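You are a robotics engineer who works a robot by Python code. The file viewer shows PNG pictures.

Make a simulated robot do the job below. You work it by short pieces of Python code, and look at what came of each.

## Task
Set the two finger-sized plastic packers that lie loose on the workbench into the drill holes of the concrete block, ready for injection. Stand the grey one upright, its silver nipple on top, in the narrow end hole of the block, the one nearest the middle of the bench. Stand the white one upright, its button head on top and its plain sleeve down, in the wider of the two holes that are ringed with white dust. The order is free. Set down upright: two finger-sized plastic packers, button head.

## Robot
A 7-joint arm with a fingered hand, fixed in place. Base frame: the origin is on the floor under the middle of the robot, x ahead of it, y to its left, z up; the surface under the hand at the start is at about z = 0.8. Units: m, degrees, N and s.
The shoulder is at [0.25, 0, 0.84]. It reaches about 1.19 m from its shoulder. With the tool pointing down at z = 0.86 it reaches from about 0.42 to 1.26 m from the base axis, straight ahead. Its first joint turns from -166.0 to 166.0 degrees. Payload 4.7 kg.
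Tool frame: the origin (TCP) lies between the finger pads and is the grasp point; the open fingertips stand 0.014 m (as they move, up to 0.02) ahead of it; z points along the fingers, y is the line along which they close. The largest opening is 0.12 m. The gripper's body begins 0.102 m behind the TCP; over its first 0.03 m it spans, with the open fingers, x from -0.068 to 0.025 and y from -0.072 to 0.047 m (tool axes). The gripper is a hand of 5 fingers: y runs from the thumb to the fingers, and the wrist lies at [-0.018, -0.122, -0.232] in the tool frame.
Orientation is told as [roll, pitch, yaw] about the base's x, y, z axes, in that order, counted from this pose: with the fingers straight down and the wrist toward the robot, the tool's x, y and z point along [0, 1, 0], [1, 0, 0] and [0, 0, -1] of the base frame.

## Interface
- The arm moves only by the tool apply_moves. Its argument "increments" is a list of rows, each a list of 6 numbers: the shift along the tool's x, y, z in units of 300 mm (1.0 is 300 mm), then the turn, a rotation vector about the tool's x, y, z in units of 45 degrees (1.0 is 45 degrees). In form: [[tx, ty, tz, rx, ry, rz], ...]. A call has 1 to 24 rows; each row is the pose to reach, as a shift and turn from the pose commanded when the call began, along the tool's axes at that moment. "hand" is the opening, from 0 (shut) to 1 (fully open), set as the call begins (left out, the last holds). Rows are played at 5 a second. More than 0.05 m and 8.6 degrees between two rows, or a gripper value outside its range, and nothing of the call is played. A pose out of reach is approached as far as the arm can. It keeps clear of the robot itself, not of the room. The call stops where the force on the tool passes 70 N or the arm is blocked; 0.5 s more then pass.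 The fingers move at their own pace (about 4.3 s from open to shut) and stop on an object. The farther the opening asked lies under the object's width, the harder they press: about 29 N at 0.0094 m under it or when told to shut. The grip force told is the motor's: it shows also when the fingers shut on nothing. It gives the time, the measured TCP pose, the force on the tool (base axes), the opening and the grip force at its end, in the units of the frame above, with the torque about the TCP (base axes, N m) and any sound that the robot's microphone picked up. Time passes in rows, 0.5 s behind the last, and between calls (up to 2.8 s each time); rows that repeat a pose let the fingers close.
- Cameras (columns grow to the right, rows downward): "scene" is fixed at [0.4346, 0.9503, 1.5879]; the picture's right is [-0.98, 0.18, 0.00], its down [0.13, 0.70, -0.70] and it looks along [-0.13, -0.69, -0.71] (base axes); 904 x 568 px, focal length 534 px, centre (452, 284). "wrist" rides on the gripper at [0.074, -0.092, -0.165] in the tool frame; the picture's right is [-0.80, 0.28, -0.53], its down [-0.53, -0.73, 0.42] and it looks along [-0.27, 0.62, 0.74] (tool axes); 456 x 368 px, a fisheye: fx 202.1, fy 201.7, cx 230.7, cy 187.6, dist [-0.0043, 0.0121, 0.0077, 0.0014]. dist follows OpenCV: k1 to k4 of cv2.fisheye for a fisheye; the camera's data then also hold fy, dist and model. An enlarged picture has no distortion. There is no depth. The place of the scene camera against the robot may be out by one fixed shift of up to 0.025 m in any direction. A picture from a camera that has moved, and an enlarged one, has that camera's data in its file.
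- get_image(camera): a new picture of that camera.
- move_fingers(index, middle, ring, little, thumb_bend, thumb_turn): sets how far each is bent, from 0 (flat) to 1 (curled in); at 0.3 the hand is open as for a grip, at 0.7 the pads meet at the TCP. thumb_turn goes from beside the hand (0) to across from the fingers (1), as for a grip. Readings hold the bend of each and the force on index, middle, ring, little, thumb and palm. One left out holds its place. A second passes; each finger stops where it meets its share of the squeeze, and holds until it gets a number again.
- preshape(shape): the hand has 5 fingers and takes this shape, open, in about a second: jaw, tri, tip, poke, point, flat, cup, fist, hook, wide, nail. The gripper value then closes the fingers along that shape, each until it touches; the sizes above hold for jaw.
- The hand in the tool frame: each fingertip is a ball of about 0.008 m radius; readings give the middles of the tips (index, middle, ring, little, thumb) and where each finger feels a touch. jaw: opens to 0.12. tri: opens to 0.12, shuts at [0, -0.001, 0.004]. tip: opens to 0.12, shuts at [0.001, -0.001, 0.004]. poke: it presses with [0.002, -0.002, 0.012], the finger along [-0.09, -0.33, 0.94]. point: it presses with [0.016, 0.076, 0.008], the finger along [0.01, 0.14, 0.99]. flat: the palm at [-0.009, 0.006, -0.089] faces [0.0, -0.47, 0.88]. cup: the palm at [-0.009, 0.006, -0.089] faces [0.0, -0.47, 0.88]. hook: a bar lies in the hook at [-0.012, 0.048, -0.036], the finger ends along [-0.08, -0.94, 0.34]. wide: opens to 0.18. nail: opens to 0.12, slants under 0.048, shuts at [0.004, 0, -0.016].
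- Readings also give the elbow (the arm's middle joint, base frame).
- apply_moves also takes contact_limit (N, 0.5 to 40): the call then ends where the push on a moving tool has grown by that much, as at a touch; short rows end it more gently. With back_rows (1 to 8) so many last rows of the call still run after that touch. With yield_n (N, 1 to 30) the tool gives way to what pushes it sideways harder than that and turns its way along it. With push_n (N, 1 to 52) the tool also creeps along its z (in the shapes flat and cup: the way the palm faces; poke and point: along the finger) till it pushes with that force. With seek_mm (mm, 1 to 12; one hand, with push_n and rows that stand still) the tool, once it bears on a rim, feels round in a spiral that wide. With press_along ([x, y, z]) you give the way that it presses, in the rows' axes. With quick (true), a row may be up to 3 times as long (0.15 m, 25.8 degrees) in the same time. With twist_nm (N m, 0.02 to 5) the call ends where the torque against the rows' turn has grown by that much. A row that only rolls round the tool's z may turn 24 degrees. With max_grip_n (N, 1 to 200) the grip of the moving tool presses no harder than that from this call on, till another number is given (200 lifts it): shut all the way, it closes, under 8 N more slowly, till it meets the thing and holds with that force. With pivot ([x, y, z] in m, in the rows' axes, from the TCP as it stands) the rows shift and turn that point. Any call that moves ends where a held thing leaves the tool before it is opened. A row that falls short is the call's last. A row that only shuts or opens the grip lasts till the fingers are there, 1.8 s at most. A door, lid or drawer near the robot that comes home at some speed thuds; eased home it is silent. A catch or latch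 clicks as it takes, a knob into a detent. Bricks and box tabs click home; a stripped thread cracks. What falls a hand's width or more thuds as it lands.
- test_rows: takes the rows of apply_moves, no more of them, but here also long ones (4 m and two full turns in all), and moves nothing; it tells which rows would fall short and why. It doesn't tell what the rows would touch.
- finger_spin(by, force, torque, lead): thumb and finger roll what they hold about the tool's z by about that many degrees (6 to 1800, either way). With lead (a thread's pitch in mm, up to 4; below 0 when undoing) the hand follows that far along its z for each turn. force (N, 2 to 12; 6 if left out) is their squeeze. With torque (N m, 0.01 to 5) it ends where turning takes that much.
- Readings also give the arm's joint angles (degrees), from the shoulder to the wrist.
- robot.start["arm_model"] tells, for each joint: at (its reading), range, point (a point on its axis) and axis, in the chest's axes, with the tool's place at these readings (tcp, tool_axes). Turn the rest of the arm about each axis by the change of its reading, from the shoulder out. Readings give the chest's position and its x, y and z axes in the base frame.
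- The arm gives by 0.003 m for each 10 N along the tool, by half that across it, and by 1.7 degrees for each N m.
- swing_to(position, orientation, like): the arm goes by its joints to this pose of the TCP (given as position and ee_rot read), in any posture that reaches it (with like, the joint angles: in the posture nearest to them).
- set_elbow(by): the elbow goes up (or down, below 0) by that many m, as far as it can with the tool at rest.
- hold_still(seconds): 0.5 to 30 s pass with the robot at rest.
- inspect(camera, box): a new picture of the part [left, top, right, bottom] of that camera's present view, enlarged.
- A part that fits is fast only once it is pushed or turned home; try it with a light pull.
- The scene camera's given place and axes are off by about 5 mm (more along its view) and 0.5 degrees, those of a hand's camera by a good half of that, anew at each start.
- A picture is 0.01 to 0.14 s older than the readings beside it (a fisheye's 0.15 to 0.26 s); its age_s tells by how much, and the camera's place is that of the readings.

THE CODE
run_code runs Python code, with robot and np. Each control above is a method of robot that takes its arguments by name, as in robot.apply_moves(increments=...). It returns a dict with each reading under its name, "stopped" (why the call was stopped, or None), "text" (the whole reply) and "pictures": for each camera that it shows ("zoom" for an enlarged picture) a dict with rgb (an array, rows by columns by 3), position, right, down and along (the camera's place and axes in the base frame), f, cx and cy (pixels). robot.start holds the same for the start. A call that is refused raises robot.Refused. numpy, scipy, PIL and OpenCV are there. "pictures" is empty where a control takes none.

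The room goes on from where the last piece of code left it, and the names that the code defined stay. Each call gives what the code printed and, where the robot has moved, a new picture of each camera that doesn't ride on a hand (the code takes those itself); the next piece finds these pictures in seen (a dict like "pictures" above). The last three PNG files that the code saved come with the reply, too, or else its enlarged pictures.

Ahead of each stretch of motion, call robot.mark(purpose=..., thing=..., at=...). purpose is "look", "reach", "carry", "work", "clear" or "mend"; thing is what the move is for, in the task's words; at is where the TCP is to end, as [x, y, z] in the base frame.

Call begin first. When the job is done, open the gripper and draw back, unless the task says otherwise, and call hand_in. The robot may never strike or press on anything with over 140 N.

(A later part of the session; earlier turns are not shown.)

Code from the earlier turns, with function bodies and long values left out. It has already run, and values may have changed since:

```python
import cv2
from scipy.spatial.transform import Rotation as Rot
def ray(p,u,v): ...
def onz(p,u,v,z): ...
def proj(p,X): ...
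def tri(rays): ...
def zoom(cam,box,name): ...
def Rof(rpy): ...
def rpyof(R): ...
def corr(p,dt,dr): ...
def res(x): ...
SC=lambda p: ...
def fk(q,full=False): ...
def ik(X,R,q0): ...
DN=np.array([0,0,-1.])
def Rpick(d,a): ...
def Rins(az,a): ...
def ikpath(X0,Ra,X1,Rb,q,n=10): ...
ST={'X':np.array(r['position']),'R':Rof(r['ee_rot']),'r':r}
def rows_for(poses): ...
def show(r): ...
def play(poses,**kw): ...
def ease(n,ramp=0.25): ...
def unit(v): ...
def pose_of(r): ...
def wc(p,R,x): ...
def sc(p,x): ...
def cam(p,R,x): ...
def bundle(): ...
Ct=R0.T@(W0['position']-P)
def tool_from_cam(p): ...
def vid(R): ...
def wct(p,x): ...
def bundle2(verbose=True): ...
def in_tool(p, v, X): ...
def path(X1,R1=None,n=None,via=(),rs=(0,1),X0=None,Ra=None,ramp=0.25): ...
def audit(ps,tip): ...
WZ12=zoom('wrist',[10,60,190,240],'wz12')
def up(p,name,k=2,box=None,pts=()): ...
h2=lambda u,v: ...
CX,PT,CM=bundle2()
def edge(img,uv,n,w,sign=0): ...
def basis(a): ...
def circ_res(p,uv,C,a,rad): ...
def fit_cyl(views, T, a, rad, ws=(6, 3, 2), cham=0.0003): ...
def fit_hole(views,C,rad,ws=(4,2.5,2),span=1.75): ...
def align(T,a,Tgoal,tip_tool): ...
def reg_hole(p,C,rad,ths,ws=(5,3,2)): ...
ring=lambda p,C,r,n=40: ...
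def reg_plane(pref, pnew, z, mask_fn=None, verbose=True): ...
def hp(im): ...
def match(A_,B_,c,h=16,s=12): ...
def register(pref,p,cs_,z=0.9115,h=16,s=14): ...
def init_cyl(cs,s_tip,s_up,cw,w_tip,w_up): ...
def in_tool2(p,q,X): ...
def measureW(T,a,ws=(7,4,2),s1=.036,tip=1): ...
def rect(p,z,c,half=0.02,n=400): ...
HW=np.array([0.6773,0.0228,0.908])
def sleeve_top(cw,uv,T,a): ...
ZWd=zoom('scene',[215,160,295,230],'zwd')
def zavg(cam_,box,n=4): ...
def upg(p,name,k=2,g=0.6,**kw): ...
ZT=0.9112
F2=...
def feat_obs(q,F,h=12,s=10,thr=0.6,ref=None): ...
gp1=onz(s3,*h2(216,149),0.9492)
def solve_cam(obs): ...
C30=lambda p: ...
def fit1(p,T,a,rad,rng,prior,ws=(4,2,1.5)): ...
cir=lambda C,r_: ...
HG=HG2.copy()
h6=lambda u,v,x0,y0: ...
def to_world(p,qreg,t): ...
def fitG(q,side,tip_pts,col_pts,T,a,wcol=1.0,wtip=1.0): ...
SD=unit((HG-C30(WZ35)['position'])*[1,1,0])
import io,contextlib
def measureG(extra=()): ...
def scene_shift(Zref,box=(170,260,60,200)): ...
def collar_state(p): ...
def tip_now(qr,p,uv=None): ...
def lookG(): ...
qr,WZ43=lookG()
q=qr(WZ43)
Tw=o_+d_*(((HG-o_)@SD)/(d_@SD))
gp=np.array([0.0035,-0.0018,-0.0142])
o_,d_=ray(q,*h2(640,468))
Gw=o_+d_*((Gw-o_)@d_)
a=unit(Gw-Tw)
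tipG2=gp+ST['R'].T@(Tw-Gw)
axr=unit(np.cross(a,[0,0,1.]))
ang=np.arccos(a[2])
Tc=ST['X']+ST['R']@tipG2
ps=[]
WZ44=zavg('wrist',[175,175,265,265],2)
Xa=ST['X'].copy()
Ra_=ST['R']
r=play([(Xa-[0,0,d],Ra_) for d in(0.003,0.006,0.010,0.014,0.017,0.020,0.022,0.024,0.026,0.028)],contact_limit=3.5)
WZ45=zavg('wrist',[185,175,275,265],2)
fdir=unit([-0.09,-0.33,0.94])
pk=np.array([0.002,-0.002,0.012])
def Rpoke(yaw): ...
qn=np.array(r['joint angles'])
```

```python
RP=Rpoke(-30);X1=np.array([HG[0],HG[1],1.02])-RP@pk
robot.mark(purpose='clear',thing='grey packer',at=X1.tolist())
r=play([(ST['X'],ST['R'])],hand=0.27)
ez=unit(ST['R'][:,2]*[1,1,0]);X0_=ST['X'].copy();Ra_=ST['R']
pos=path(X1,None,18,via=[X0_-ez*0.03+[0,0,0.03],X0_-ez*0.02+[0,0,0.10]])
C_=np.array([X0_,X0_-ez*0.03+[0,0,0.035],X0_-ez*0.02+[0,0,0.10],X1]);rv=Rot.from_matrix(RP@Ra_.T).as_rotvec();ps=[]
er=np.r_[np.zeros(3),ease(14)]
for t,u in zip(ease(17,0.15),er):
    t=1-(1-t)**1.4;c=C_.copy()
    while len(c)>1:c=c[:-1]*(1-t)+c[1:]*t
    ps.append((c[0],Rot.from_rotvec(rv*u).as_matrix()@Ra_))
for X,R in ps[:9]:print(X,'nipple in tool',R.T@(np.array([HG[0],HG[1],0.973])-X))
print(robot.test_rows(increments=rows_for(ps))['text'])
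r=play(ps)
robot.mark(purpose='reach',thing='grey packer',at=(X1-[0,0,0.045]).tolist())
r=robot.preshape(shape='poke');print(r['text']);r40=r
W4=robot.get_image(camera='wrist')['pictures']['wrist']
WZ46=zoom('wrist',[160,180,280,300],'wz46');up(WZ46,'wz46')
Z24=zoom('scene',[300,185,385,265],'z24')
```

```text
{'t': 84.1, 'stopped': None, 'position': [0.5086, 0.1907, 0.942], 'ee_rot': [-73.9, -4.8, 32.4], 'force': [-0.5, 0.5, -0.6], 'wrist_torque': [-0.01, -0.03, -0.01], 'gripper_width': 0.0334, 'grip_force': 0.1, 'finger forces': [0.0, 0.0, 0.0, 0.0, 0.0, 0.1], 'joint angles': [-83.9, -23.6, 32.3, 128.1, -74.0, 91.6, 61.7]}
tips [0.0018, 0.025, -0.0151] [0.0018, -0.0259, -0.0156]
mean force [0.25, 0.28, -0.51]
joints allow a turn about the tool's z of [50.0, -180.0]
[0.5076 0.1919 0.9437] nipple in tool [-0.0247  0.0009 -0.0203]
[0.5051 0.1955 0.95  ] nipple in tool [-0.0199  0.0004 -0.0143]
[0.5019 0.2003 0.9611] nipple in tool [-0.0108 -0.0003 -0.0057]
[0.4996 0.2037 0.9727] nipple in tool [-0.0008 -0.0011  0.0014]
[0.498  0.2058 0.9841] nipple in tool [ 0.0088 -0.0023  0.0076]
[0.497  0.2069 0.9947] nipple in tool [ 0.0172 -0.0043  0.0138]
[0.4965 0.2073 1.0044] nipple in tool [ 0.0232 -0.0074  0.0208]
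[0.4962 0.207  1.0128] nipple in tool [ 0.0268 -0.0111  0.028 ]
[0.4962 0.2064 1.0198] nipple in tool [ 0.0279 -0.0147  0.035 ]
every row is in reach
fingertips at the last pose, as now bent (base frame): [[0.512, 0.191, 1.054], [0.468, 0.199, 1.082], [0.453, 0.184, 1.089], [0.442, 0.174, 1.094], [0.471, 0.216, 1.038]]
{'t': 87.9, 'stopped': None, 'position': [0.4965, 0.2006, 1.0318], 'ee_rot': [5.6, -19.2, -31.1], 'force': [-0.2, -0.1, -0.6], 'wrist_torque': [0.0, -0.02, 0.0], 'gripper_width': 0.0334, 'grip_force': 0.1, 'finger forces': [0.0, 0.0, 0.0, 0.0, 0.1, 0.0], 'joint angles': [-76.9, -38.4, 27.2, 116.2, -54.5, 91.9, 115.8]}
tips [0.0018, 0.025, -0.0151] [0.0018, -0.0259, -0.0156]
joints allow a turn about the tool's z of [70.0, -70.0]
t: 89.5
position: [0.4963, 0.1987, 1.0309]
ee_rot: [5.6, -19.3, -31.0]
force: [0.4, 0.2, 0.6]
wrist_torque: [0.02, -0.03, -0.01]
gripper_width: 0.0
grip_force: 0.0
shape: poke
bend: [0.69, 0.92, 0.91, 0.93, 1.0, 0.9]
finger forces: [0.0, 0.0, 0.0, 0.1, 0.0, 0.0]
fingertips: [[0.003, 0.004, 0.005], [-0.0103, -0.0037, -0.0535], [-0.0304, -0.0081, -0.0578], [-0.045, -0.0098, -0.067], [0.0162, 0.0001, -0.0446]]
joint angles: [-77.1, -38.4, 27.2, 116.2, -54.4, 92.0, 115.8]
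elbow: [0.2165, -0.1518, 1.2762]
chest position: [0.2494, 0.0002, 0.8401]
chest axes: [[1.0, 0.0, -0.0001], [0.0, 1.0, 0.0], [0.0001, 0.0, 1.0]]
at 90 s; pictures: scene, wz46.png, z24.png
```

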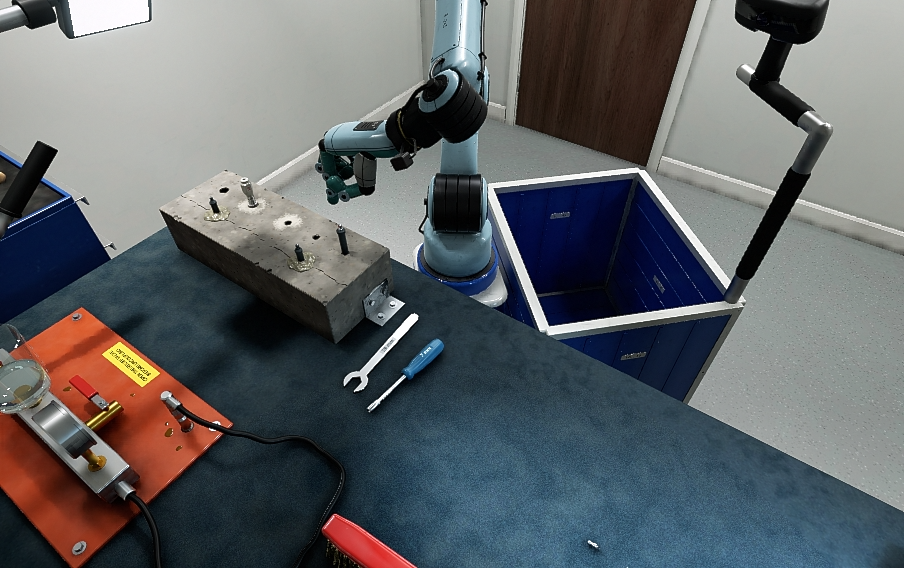

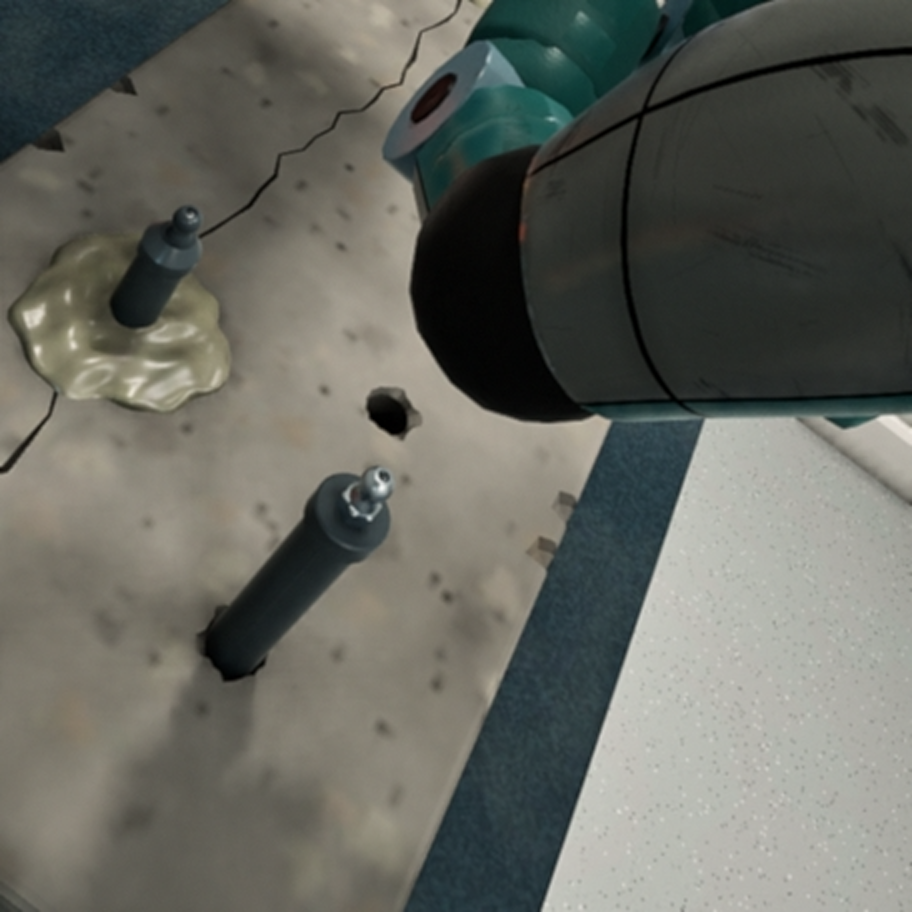

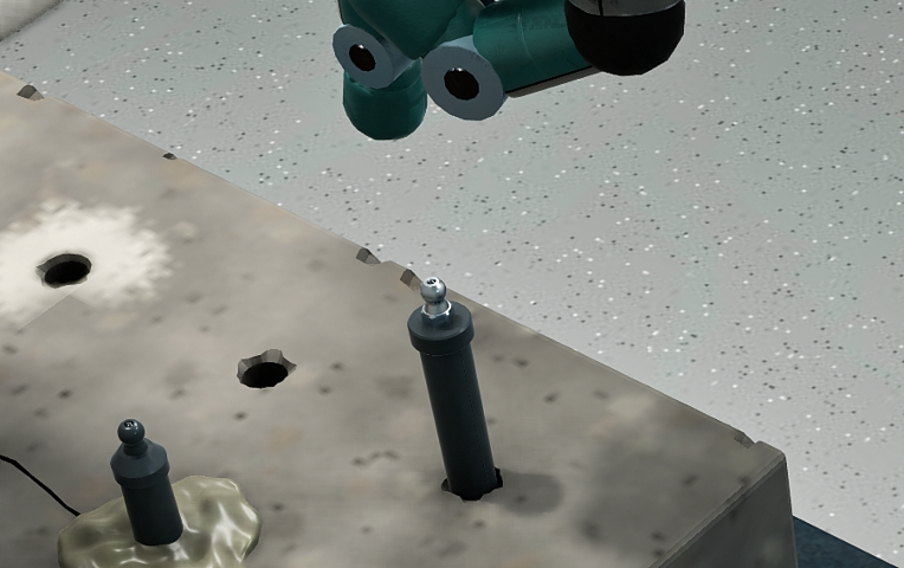

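```python
cs=sc(Z24,CX);UP=np.array([0,0,1.])
N=tri([ray(cs,433,291),(HG,UP)]);print('nipple ball',N,'depth',0.0792-(N[0][2]-ZT))
q0=wct(WZ46,CX);Xt,Rt=tool_from_cam(WZ46)
with contextlib.redirect_stdout(io.StringIO()): o_,_=feat_obs(q0,F2,h=14,s=18,thr=0.8)
ob=[(WZ46,X,uv,0.7) for X,uv in o_]+[(WZ46,gp1,np.array(h2(186,219)),1.0)]
x40=solve_cam(ob);qreg=corr(q0,x40[:3],x40[3:])
N2=tri([ray(cs,433,291),ray(qreg,*h2(376,482))]);print(N2)
tipc=np.array([0.003,0.004,0.005]);Fw=to_world(WZ46,qreg,tipc);print('finger by wrist cam',Fw,proj(cs,Fw),'by reading',np.array(r40['position'])+Rof(r40['ee_rot'])@tipc,proj(cs,np.array(r40['position'])+Rof(r40['ee_rot'])@tipc))
print('scene',onz(cs,385,104,Fw[2]))
Z25=zoom('scene',[315,178,360,213],'z25');print(proj(sc(Z25,CX),Fw),Z25['f'])
```

```text
nipple ball (array([0.4998, 0.2018, 0.9735]), [np.float64(0.00041590278077749155), np.float64(0.00041590278077735174)]) depth 0.016887033738982885
[ 0.0007  0.0016  0.0017 -0.0001 -0.0016 -0.0001] [0.0009 0.0009 0.0011 0.0027 0.0031 0.0022]
[-0.6 -0.1 -1.   0.1  0.3  0.2  0.2 -0.5  0.  -0.5  0.2  0.1  2.   1.1
  0.3  0.8  0.9 -0.  -0.5 -0. ]
(array([0.5006, 0.1997, 0.9721]), [np.float64(0.0002573689649241228), np.float64(0.00025736896492396604)])
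finger by wrist cam [0.5016 0.201  1.0298] [390.5833 103.6572] by reading [0.5027 0.1989 1.0278] [387.179  105.9397]
scene [0.5028 0.201  1.0298]
[393.488  349.5968] 8540.6
at 90 s; pictures: z25.png
```

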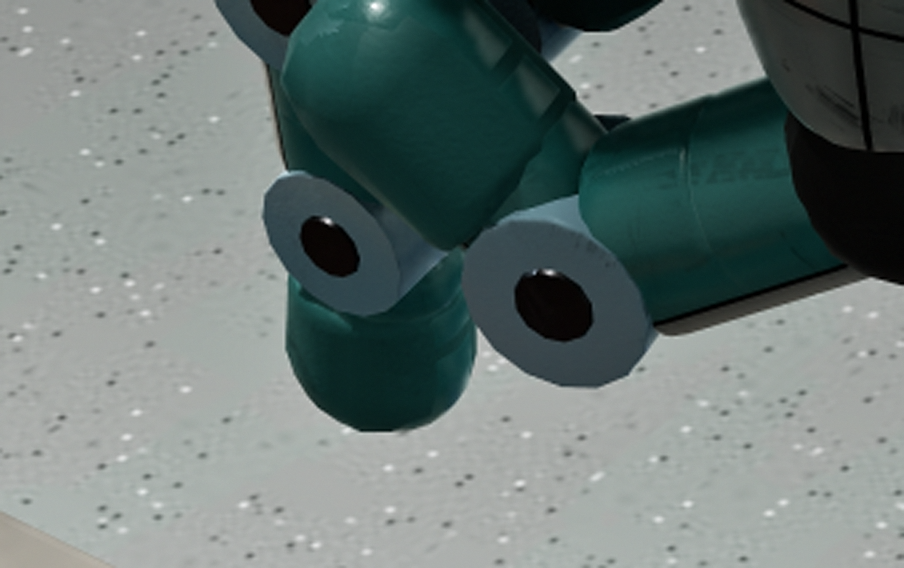

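```python
r=play(path(ST['X']+[-0.001,-0.0003,-0.040],None,7));r41=r
Z26=zoom('scene',[315,200,375,262],'z26');cs=sc(Z26,CX)
Fr=np.array(r['position'])+Rof(r['ee_rot'])@tipc;print(Fr,proj(cs,Fr))
WZ47=zoom('wrist',[160,170,280,290],'wz47');up(WZ47,'wz47')
q0=wct(WZ47,CX)
with contextlib.redirect_stdout(io.StringIO()): o_,_=feat_obs(q0,F2,h=14,s=18,thr=0.8)
x41=solve_cam([(WZ47,X,uv,0.7) for X,uv in o_]);print(to_world(WZ47,corr(q0,x41[:3],x41[3:]),tipc),tool_from_cam(WZ47)[0]-tool_from_cam(WZ46)[0])
```

```text
{'t': 91.3, 'stopped': None, 'position': [0.4939, 0.2005, 0.9923], 'ee_rot': [5.6, -19.3, -31.0], 'force': [-0.2, -0.3, -0.5], 'wrist_torque': [-0.02, -0.01, -0.04], 'gripper_width': 0.0, 'grip_force': 0.1, 'finger forces': [0.0, 0.0, 0.0, 0.0, 0.1, 0.1], 'joint angles': [-77.4, -39.0, 29.8, 119.3, -54.3, 89.3, 120.2]}
tips [0.0028, 0.0008, 0.0038] [0.0071, -0.0043, -0.0491]
joints allow a turn about the tool's z of [70.0, -70.0]
[0.5003 0.2007 0.9892] [391.7579 169.8968]
[ 0.0013  0.0016  0.0031 -0.0005 -0.0013  0.    ] [0.0008 0.0007 0.001  0.0028 0.003  0.0022]
[-0.2 -0.1 -0.3  0.1 -0.1  0.   0.2 -0.2  0.3 -0.   0.1  0.   0.7  0.8
  1.6 -0.2 -0.4  0. ]
[0.5005 0.201  0.9923] [-0.0018  0.     -0.039 ]
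at 91 s; pictures: scene, z26.png, wz47.png
```

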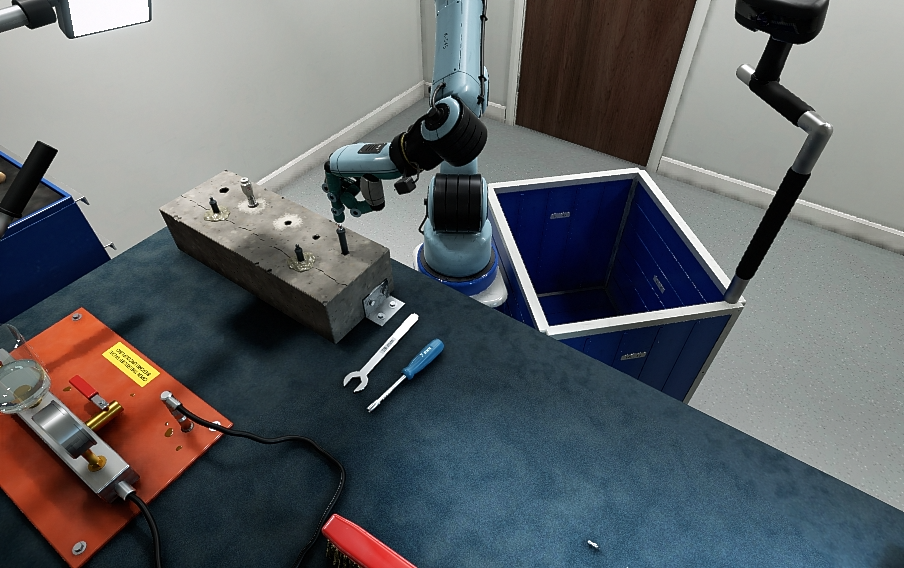

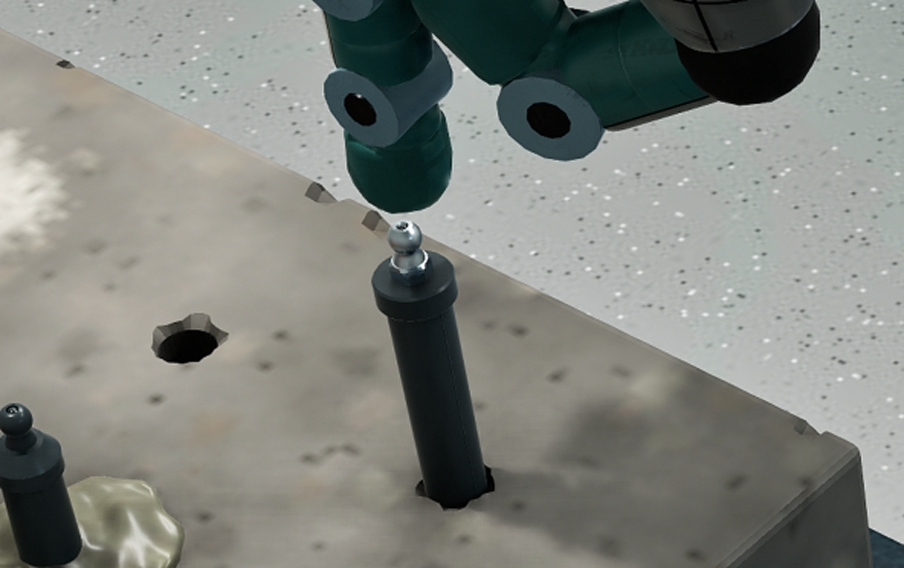

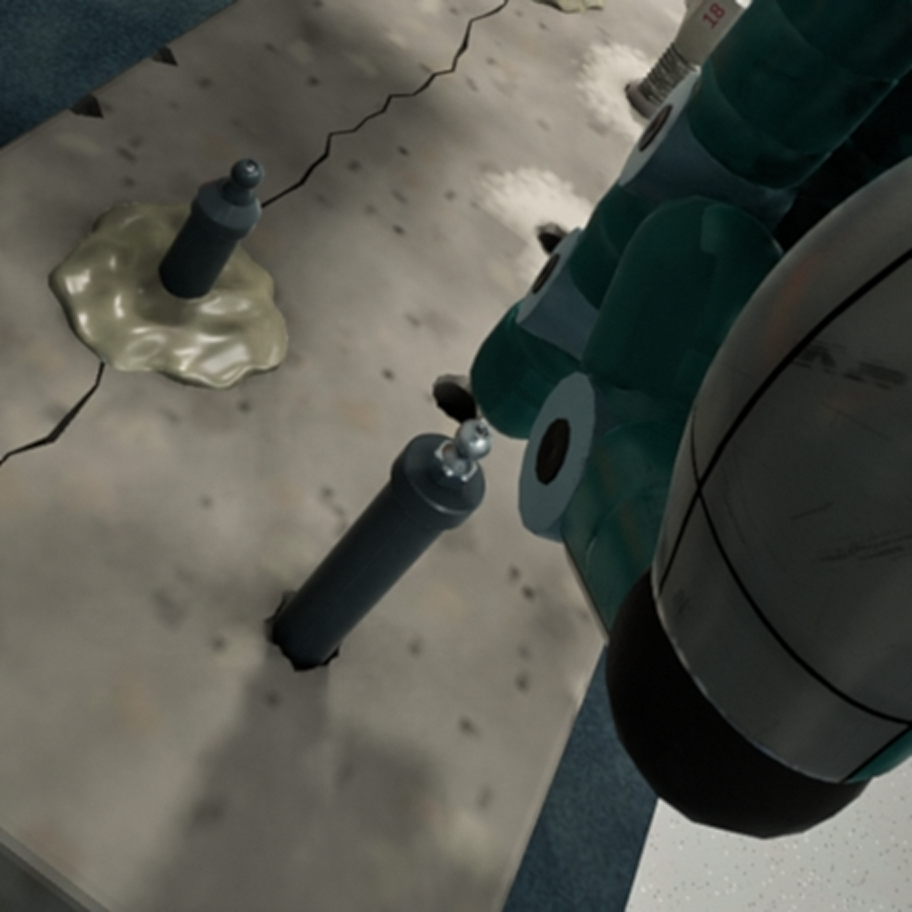

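```python
qreg=corr(q0,x41[:3],x41[3:])
N=tri([ray(cs,405,237),ray(qreg,*h2(473,439))]);Fc=tri([ray(cs,400,162),ray(qreg,*h2(528,382))]);print(N,Fc,Fc[0]-N[0])
print(to_world(WZ47,qreg,np.array(r41['fingertips'][0]))-N[0],to_world(WZ47,qreg,pk)-N[0])
```

```text
(array([0.5004, 0.2001, 0.9727]), [np.float64(0.000231759337059917), np.float64(0.00023175933705982902)]) (array([0.4984, 0.2014, 0.9913]), [np.float64(7.105748560297011e-05), np.float64(7.105748560299497e-05)]) [-0.002   0.0012  0.0187]
[-0.003   0.0024  0.0196] [-0.0029  0.0023  0.0109]
at 91 s; pictures: none, as the robot has not moved
```

```python
N0=N[0].copy()
Xa=ST['X']+[0.0023,-0.0016,0]
robot.mark(purpose='work',thing='grey packer',at=(Xa-[0,0,0.02]).tolist())
r=play([(Xa-[0,0,d],RP) for d in(0.001,0.004,0.006,0.008,0.010,0.012,0.014,0.016)],contact_limit=20);print(r['text'])
Z27=zoom('scene',[315,200,375,262],'z27')
WZ48=zoom('wrist',[160,170,280,290],'wz48');up(WZ48,'wz48')
```

```text
{'t': 93.2, 'stopped': None, 'position': [0.4982, 0.1973, 0.9811], 'ee_rot': [5.7, -19.2, -31.3], 'force': [0.1, -1.6, 13.2], 'wrist_torque': [0.04, -0.02, 0.03], 'gripper_width': 0.0, 'grip_force': 0.1, 'finger forces': [13.1, 0.0, 0.1, 0.0, 0.0, 0.0], 'joint angles': [-76.5, -39.3, 30.6, 120.2, -54.7, 87.8, 121.0]}
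tips [0.0028, 0.0008, 0.0038] [0.0071, -0.0043, -0.0491]
touch [[0.0021, -0.0011, 0.009], None, None, None, None]
joints allow a turn about the tool's z of [70.0, -70.0]
t: 93.2
position: [0.4982, 0.1973, 0.9811]
ee_rot: [5.7, -19.2, -31.3]
force: [0.1, -1.6, 13.2]
wrist_torque: [0.04, -0.02, 0.03]
gripper_width: 0.0
grip_force: 0.1
shape: poke
bend: [0.71, 0.93, 0.95, 0.96, 1.0, 1.0]
finger forces: [13.1, 0.0, 0.1, 0.0, 0.0, 0.0]
fingertips: [[0.0028, 0.0008, 0.0038], [-0.0099, -0.0039, -0.0558], [-0.029, -0.0091, -0.0661], [-0.0438, -0.0096, -0.0736], [0.0071, -0.0043, -0.0491]]
touch: [[0.0021, -0.0011, 0.009], -, -, -, -]
joint angles: [-76.5, -39.3, 30.6, 120.2, -54.7, 87.8, 121.0]
elbow: [0.2123, -0.1467, 1.2765]
joints allow a turn about the tool's z of: [70.0, -70.0]
chest position: [0.2492, 0.0001, 0.8402]
chest axes: [[1.0, 0.0, 0.0002], [0.0, 1.0, 0.0001], [-0.0002, -0.0001, 1.0]]
at 93 s; pictures: scene, z27.png, wz48.png
```

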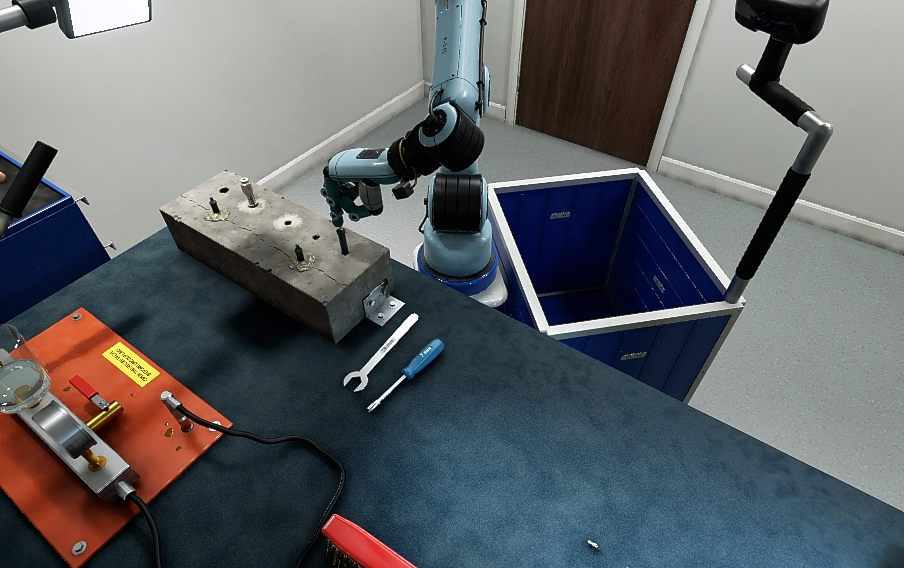

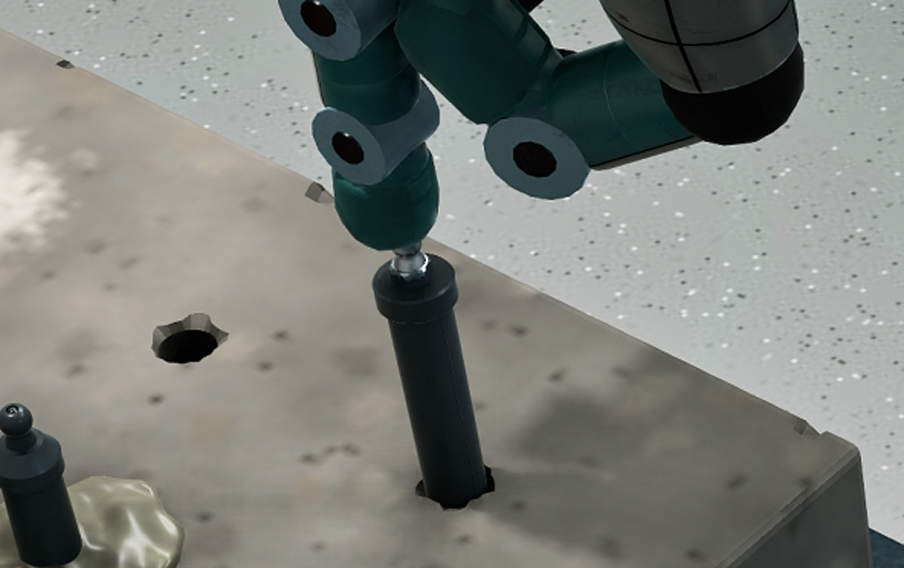

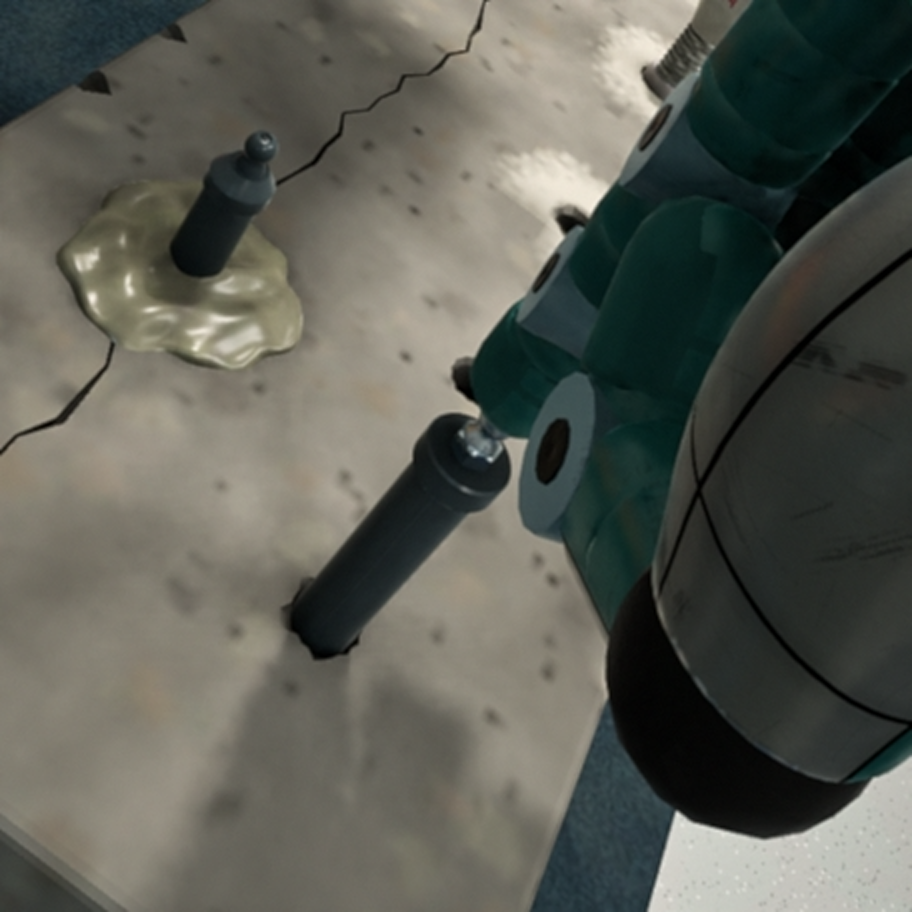

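```python
def trav(Za,Zb,c,h=22,s=30):
    x,y=c;m=cv2.matchTemplate(hp(Zb['rgb'])[y-h-5:y+h+s*5,x-h-s:x+h+s*2],hp(Za['rgb'])[y-h:y+h,x-h:x+h],cv2.TM_CCOEFF_NORMED)
    m4=cv2.resize(m,None,fx=8,fy=8,interpolation=cv2.INTER_CUBIC);j,i=np.unravel_index(m4.argmax(),m4.shape);return (np.array([i,j])+.5)/8-.5-[s,5],m4.max()
print(trav(Z26,Z27,(388,300)),trav(Z26,Z27,(445,295)),'px per mm',proj(cs,N0-[0,0,.011])-proj(cs,N0-[0,0,.010]))
upg(WZ12,'a',8,0.35,box=(35,195,140,280))
q=CM(WZ12,11)
upg(WZ12,'b',8,0.35,box=(35,195,140,280),pts=ring(q,PT['h2']*[1,1,0]+[0,0,ZT-0.018],.006)+ring(q,PT['h2'],.006))
```

```text
(array([0.8125, 3.1875]), np.float32(0.85799575)) (array([0.5625, 2.6875]), np.float32(0.98114073)) px per mm [0.7912 4.0099]
at 93 s; pictures: a.png, b.png
```

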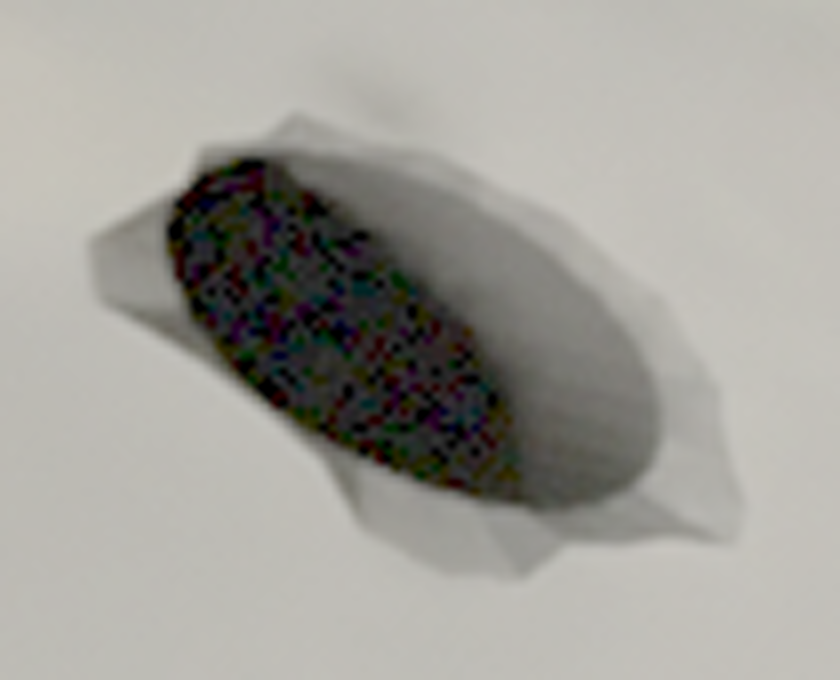

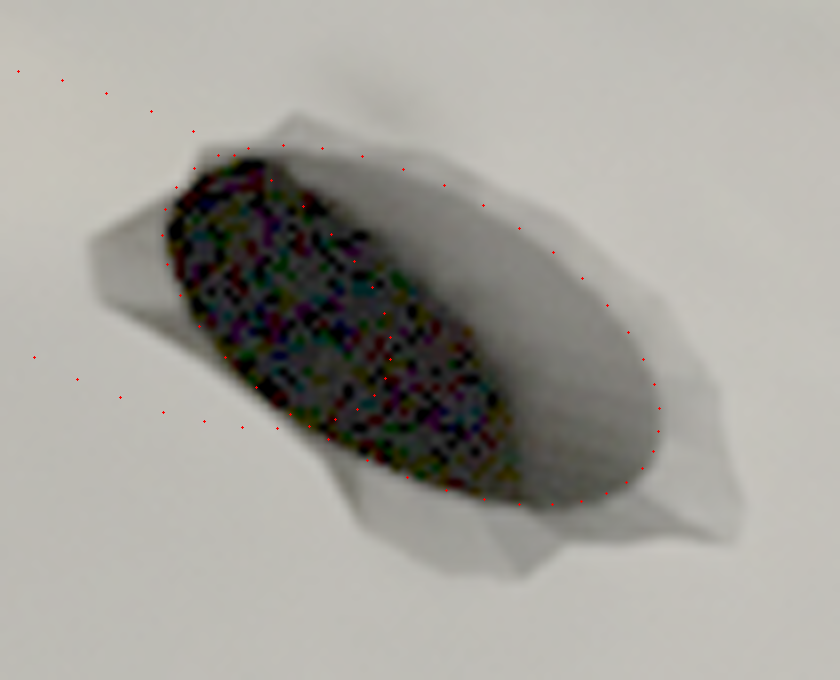

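```python
Xa=ST['X'].copy()
r=play([(Xa-[0,0,d],RP) for d in(0.0015,0.003,0.0045,0.006)],contact_limit=22);print(r['text'])
Z28=zoom('scene',[315,200,375,262],'z28')
print(trav(Z26,Z28,(388,300)),trav(Z26,Z28,(445,295)))
```

```text
{'t': 94.3, 'stopped': None, 'position': [0.4965, 0.1992, 0.9814], 'ee_rot': [6.2, -19.4, -31.2], 'force': [-1.3, -2.0, 24.9], 'wrist_torque': [0.01, -0.09, -0.02], 'gripper_width': 0.0, 'grip_force': 0.0, 'finger forces': [25.2, 0.0, 0.1, 0.1, 0.1, 0.0], 'joint angles': [-76.7, -39.3, 30.8, 120.3, -54.8, 87.6, 121.5]}
tips [0.0028, 0.0008, 0.0038] [0.0071, -0.0043, -0.0491]
touch [[0.0022, -0.0004, 0.008], None, None, None, None]
joints allow a turn about the tool's z of [70.0, -70.0]
t: 94.3
position: [0.4965, 0.1992, 0.9814]
ee_rot: [6.2, -19.4, -31.2]
force: [-1.3, -2.0, 24.9]
wrist_torque: [0.01, -0.09, -0.02]
gripper_width: 0.0
grip_force: 0.0
shape: poke
bend: [0.71, 0.93, 0.95, 0.96, 1.0, 1.0]
finger forces: [25.2, 0.0, 0.1, 0.1, 0.1, 0.0]
fingertips: [[0.0028, 0.0008, 0.0038], [-0.0099, -0.0039, -0.0558], [-0.029, -0.0091, -0.0661], [-0.0438, -0.0096, -0.0736], [0.0071, -0.0043, -0.0491]]
touch: [[0.0022, -0.0004, 0.008], -, -, -, -]
joint angles: [-76.7, -39.3, 30.8, 120.3, -54.8, 87.6, 121.5]
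elbow: [0.2177, -0.144, 1.2797]
joints allow a turn about the tool's z of: [70.0, -70.0]
chest position: [0.249, 0.0, 0.8402]
chest axes: [[1.0, 0.0, 0.0004], [0.0, 1.0, 0.0002], [-0.0004, -0.0002, 1.0]]
(array([1.5625, 6.9375]), np.float32(0.83648163)) (array([1.3125, 6.5625]), np.float32(0.9730686))
at 94 s; pictures: scene, z28.png
```

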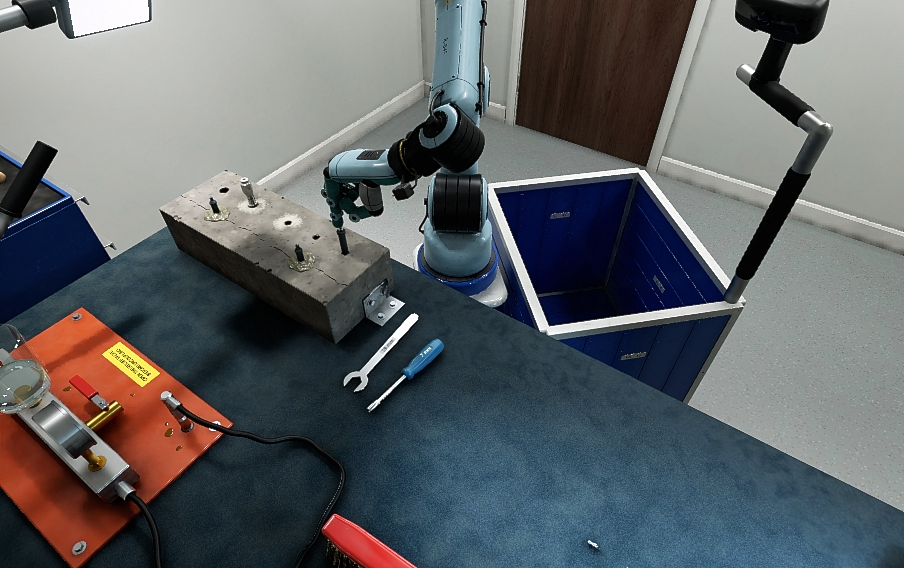

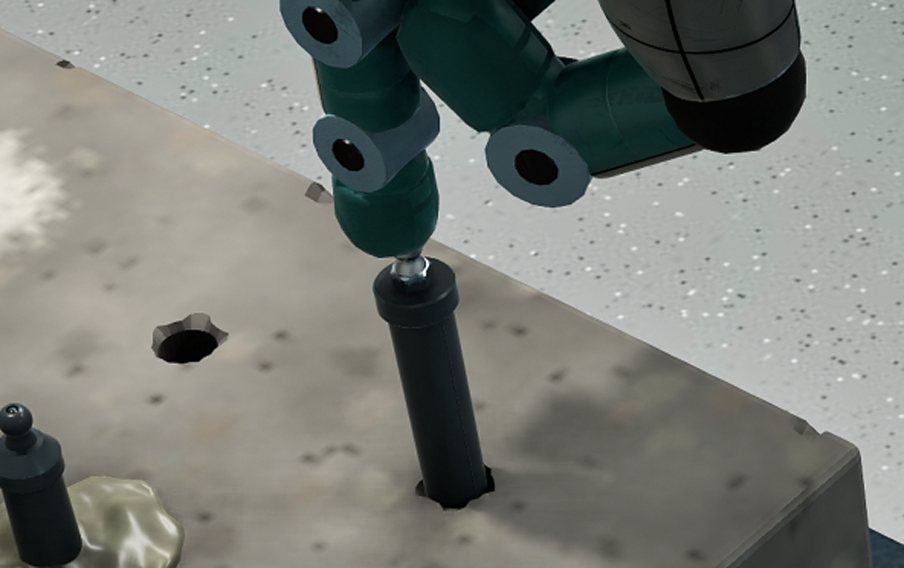

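```python
robot.mark(purpose='clear',thing='grey packer',at=(ST['X']+[0,0,0.024]).tolist())
r=play(path(ST['X']+[0,0,0.024],None,6))
Z29=zoom('scene',[315,200,375,262],'z29')
print(trav(Z26,Z29,(388,300)),trav(Z26,Z29,(445,295)))
cs=sc(ZWd,CX);print('white top',tri([ray(cs,366,159),(HW,UP)]))
```

```text
{'t': 95.8, 'stopped': None, 'position': [0.4998, 0.1979, 0.9942], 'ee_rot': [5.4, -19.2, -31.1], 'force': [-0.2, 0.3, 0.1], 'wrist_torque': [0.02, -0.03, 0.0], 'gripper_width': 0.0, 'grip_force': 0.2, 'finger forces': [0.0, 0.0, 0.1, 0.1, 0.0, 0.0], 'joint angles': [-76.1, -39.0, 29.7, 119.1, -54.7, 88.5, 119.2]}
tips [0.0028, 0.0008, 0.0038] [0.0071, -0.0043, -0.0491]
joints allow a turn about the tool's z of [70.0, -70.0]
(array([1.4375, 7.3125]), np.float32(0.9432399)) (array([1.3125, 7.0625]), np.float32(0.96911544))
white top (array([0.6775, 0.0229, 0.9718]), [np.float64(0.00020468771541103136), np.float64(0.00020468771541102827)])
at 96 s; pictures: scene, z29.png
```

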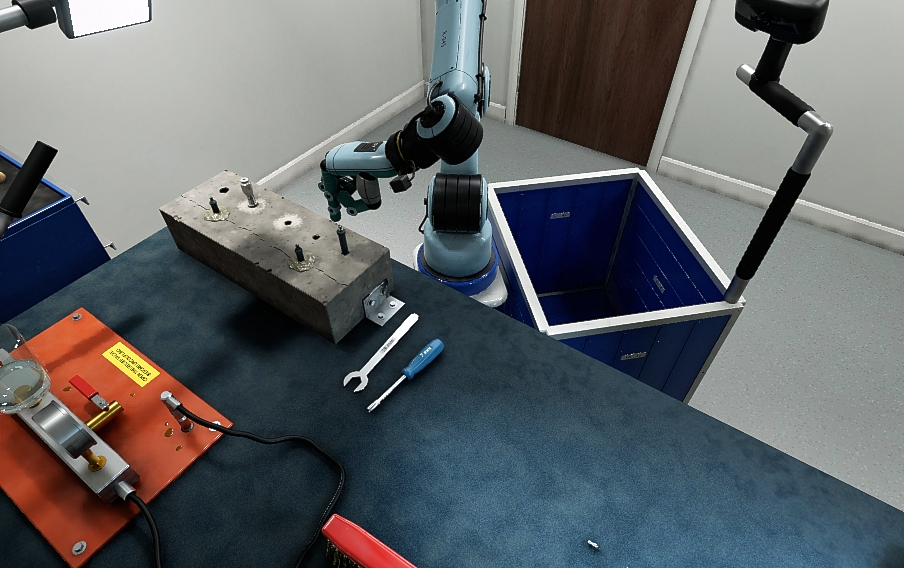

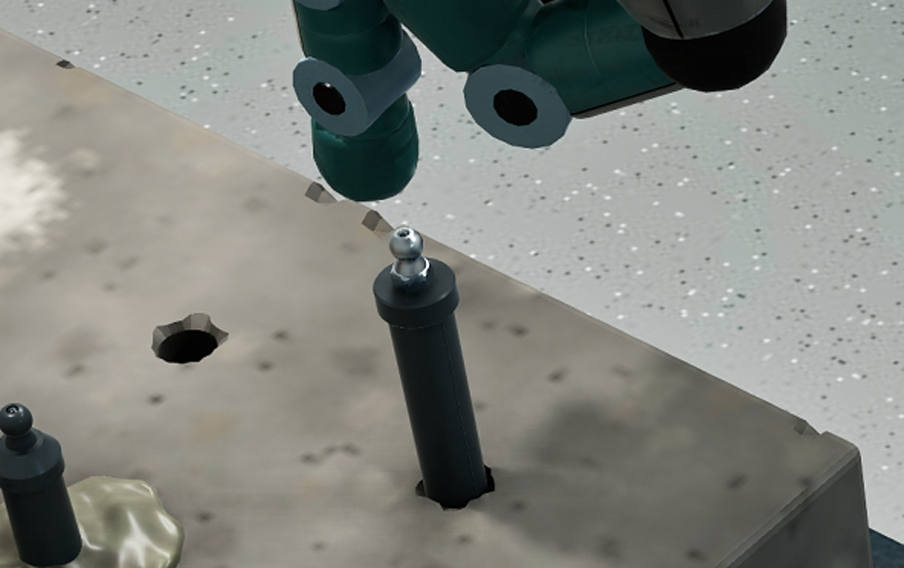

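```python
WZ49=zoom('wrist',[160,170,280,290],'wz49');up(WZ49,'wz49')
q0=wct(WZ49,CX)
with contextlib.redirect_stdout(io.StringIO()):
    o_,_=feat_obs(q0,F2,h=14,s=18,thr=0.8);x42=solve_cam([(WZ49,X,uv,0.7) for X,uv in o_])
qreg=corr(q0,x42[:3],x42[3:]);cs=sc(Z29,CX)
Fc=tri([ray(cs,366,151),ray(qreg,*h2(528,382))]);N1=N0-[0,0,0.0018];print(Fc,Fc[0]-N1,proj(qreg,N1)*2)
print(to_world(WZ49,qreg,np.array([0.0028,0.0008,0.0038]))-N1,ST['X'])
```

```text
(array([0.5043, 0.1983, 0.9916]), [np.float64(0.0006841814133597429), np.float64(0.0006841814133600677)]) [ 0.0039 -0.0018  0.0207] [464.4552 473.9156]
[0.002  0.0005 0.0219] [0.4974 0.1982 0.9938]
at 96 s; pictures: wz49.png
```

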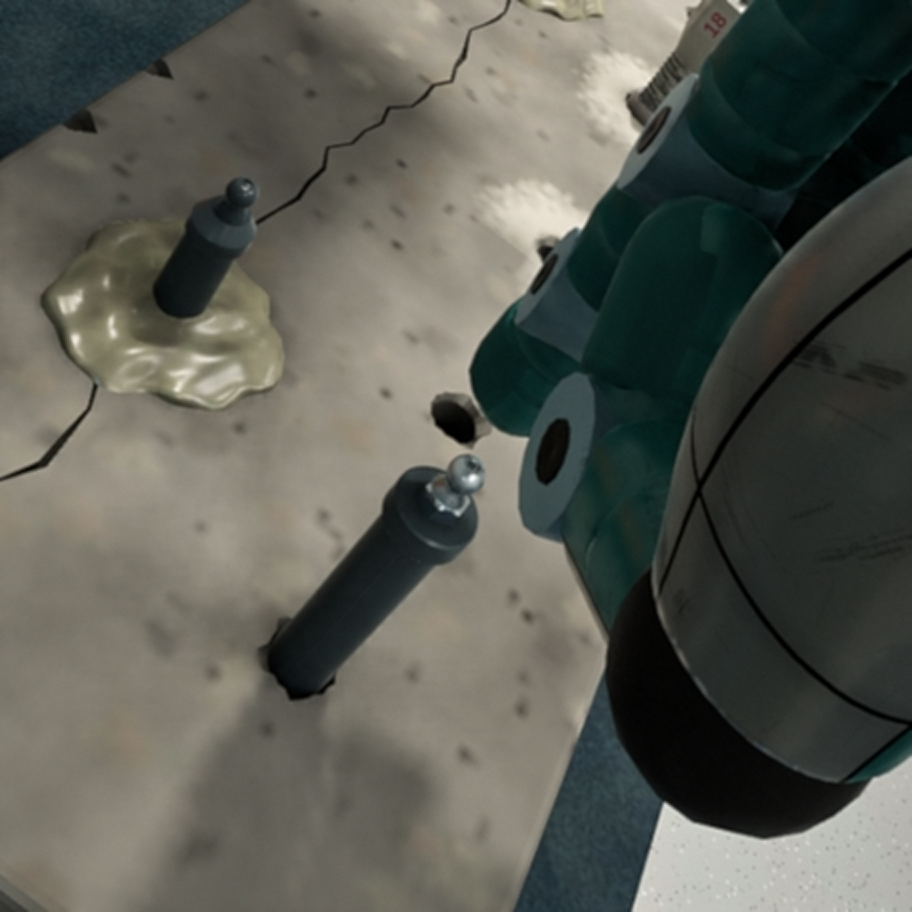

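```python
Xa=ST['X']+[-0.002,0.0006,0]
robot.mark(purpose='work',thing='grey packer',at=[float(Xa[0]),float(Xa[1]),0.977])
r=play([(Xa-[0,0,d],RP) for d in(0.002,0.006,0.010,0.014,0.018,0.022,0.025,0.028,0.030,0.032,0.034)],contact_limit=40);print(r['text'])
Z30=zoom('scene',[315,200,375,262],'z30')
print(trav(Z26,Z30,(388,300)),trav(Z26,Z30,(445,295)))
```

```text
{'t': 98.8, 'stopped': "stopped in row 11: the force on the tool changed by as much as was asked; the commanded pose now lies on the row's line, as far along as the tool got", 'position': [0.4944, 0.2004, 0.9804], 'ee_rot': [6.0, -19.4, -31.1], 'force': [-0.2, -0.9, 5.6], 'wrist_torque': [0.02, -0.04, 0.04], 'gripper_width': 0.0, 'grip_force': 0.1, 'finger forces': [5.4, 0.0, 0.0, 0.0, 0.0, 0.0], 'joint angles': [-77.1, -39.2, 30.8, 120.2, -54.6, 87.9, 121.7]}
tips [0.0035, 0.0002, 0.0041] [0.0071, -0.0043, -0.0491]
touch [[0.0019, -0.0009, 0.0092], None, None, None, None]
joints allow a turn about the tool's z of [70.0, -70.0]
stopped in row 11 the force on the tool changed by as much as was asked; the commanded pose now lies on the row's line, as far along as the tool got
t: 98.8
position: [0.4944, 0.2004, 0.9804]
ee_rot: [6.0, -19.4, -31.1]
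force: [-0.2, -0.9, 5.6]
wrist_torque: [0.02, -0.04, 0.04]
gripper_width: 0.0
grip_force: 0.1
shape: poke
bend: [0.71, 0.93, 0.95, 0.96, 1.0, 1.0]
finger forces: [5.4, 0.0, 0.0, 0.0, 0.0, 0.0]
fingertips: [[0.0035, 0.0002, 0.0041], [-0.0099, -0.0039, -0.0558], [-0.029, -0.0091, -0.0661], [-0.0438, -0.0096, -0.0736], [0.0071, -0.0043, -0.0491]]
touch: [[0.0019, -0.0009, 0.0092], -, -, -, -]
joint angles: [-77.1, -39.2, 30.8, 120.2, -54.6, 87.9, 121.7]
elbow: [0.22, -0.1463, 1.2748]
joints allow a turn about the tool's z of: [70.0, -70.0]
chest position: [0.2493, 0.0002, 0.8401]
chest axes: [[1.0, 0.0, 0.0], [0.0, 1.0, 0.0001], [0.0, -0.0001, 1.0]]
stopped in row 11: the force on the tool changed by as much as was asked; the commanded pose now lies on the row's line, as far along as the tool got
(array([ 2.5625, 13.4375]), np.float32(0.9181168)) (array([ 2.4375, 13.3125]), np.float32(0.9735763))
at 99 s; pictures: scene, z30.png
```

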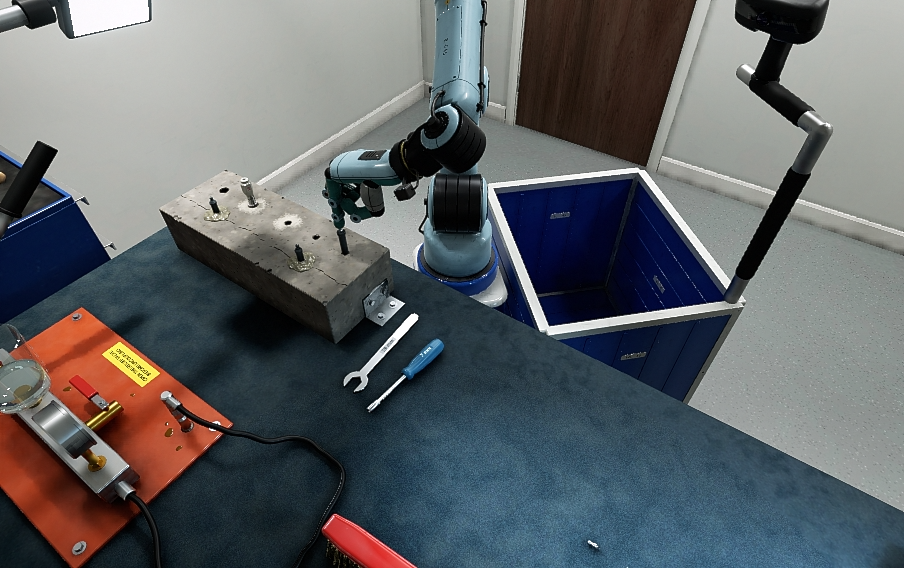

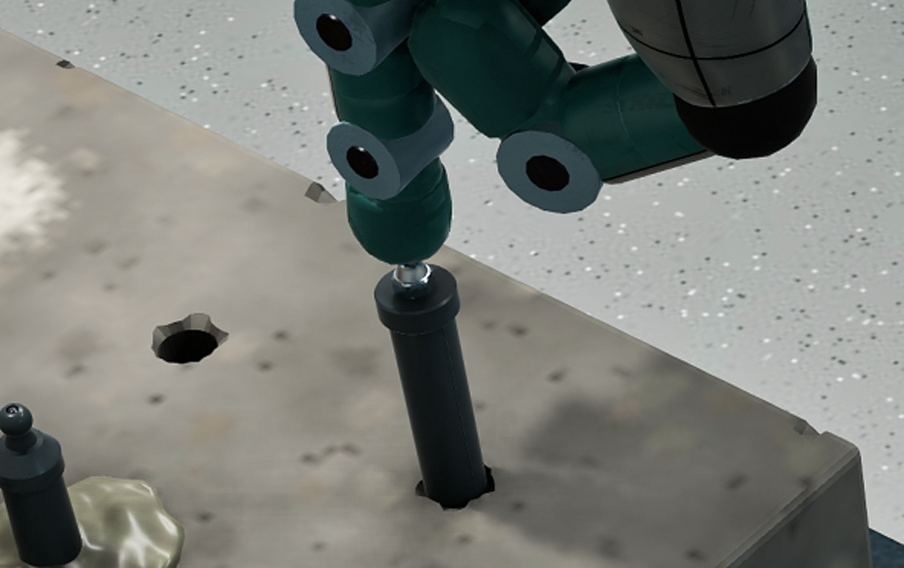

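```python
Xw=np.array([0.6775-0.005,0.0229-0.0006,0.990])
robot.mark(purpose='reach',thing='white packer',at=Xw.tolist())
ps=path(Xw,RP,14,via=[ST['X']+[0,0,0.06],Xw+[-0.01,0.01,0.05]]);print(robot.test_rows(increments=rows_for(ps))['text'])
r=play(ps)
Z31=zoom('scene',[215,155,290,220],'z31')
WZ50=zoom('wrist',[160,170,280,290],'wz50');up(WZ50,'wz50')
```

```text
every row is in reach
fingertips at the last pose, as now bent (base frame): [[0.676, 0.023, 0.983], [0.646, 0.019, 1.038], [0.63, 0.006, 1.044], [0.619, -0.006, 1.05], [0.657, 0.033, 1.032]]
{'t': 102.1, 'stopped': None, 'position': [0.6718, 0.0218, 0.9864], 'ee_rot': [4.9, -19.2, -30.8], 'force': [0.7, 0.2, 0.5], 'wrist_torque': [-0.01, -0.02, -0.01], 'gripper_width': 0.0, 'grip_force': 0.1, 'finger forces': [0.1, 0.0, 0.0, 0.1, 0.0, 0.1], 'joint angles': [-19.9, -41.4, 29.9, 121.4, -61.4, 42.9, 88.8]}
tips [0.0035, 0.0002, 0.0041] [0.0071, -0.0043, -0.0491]
joints allow a turn about the tool's z of [120.0, -20.0]
at 102 s; pictures: scene, z31.png, wz50.png
```

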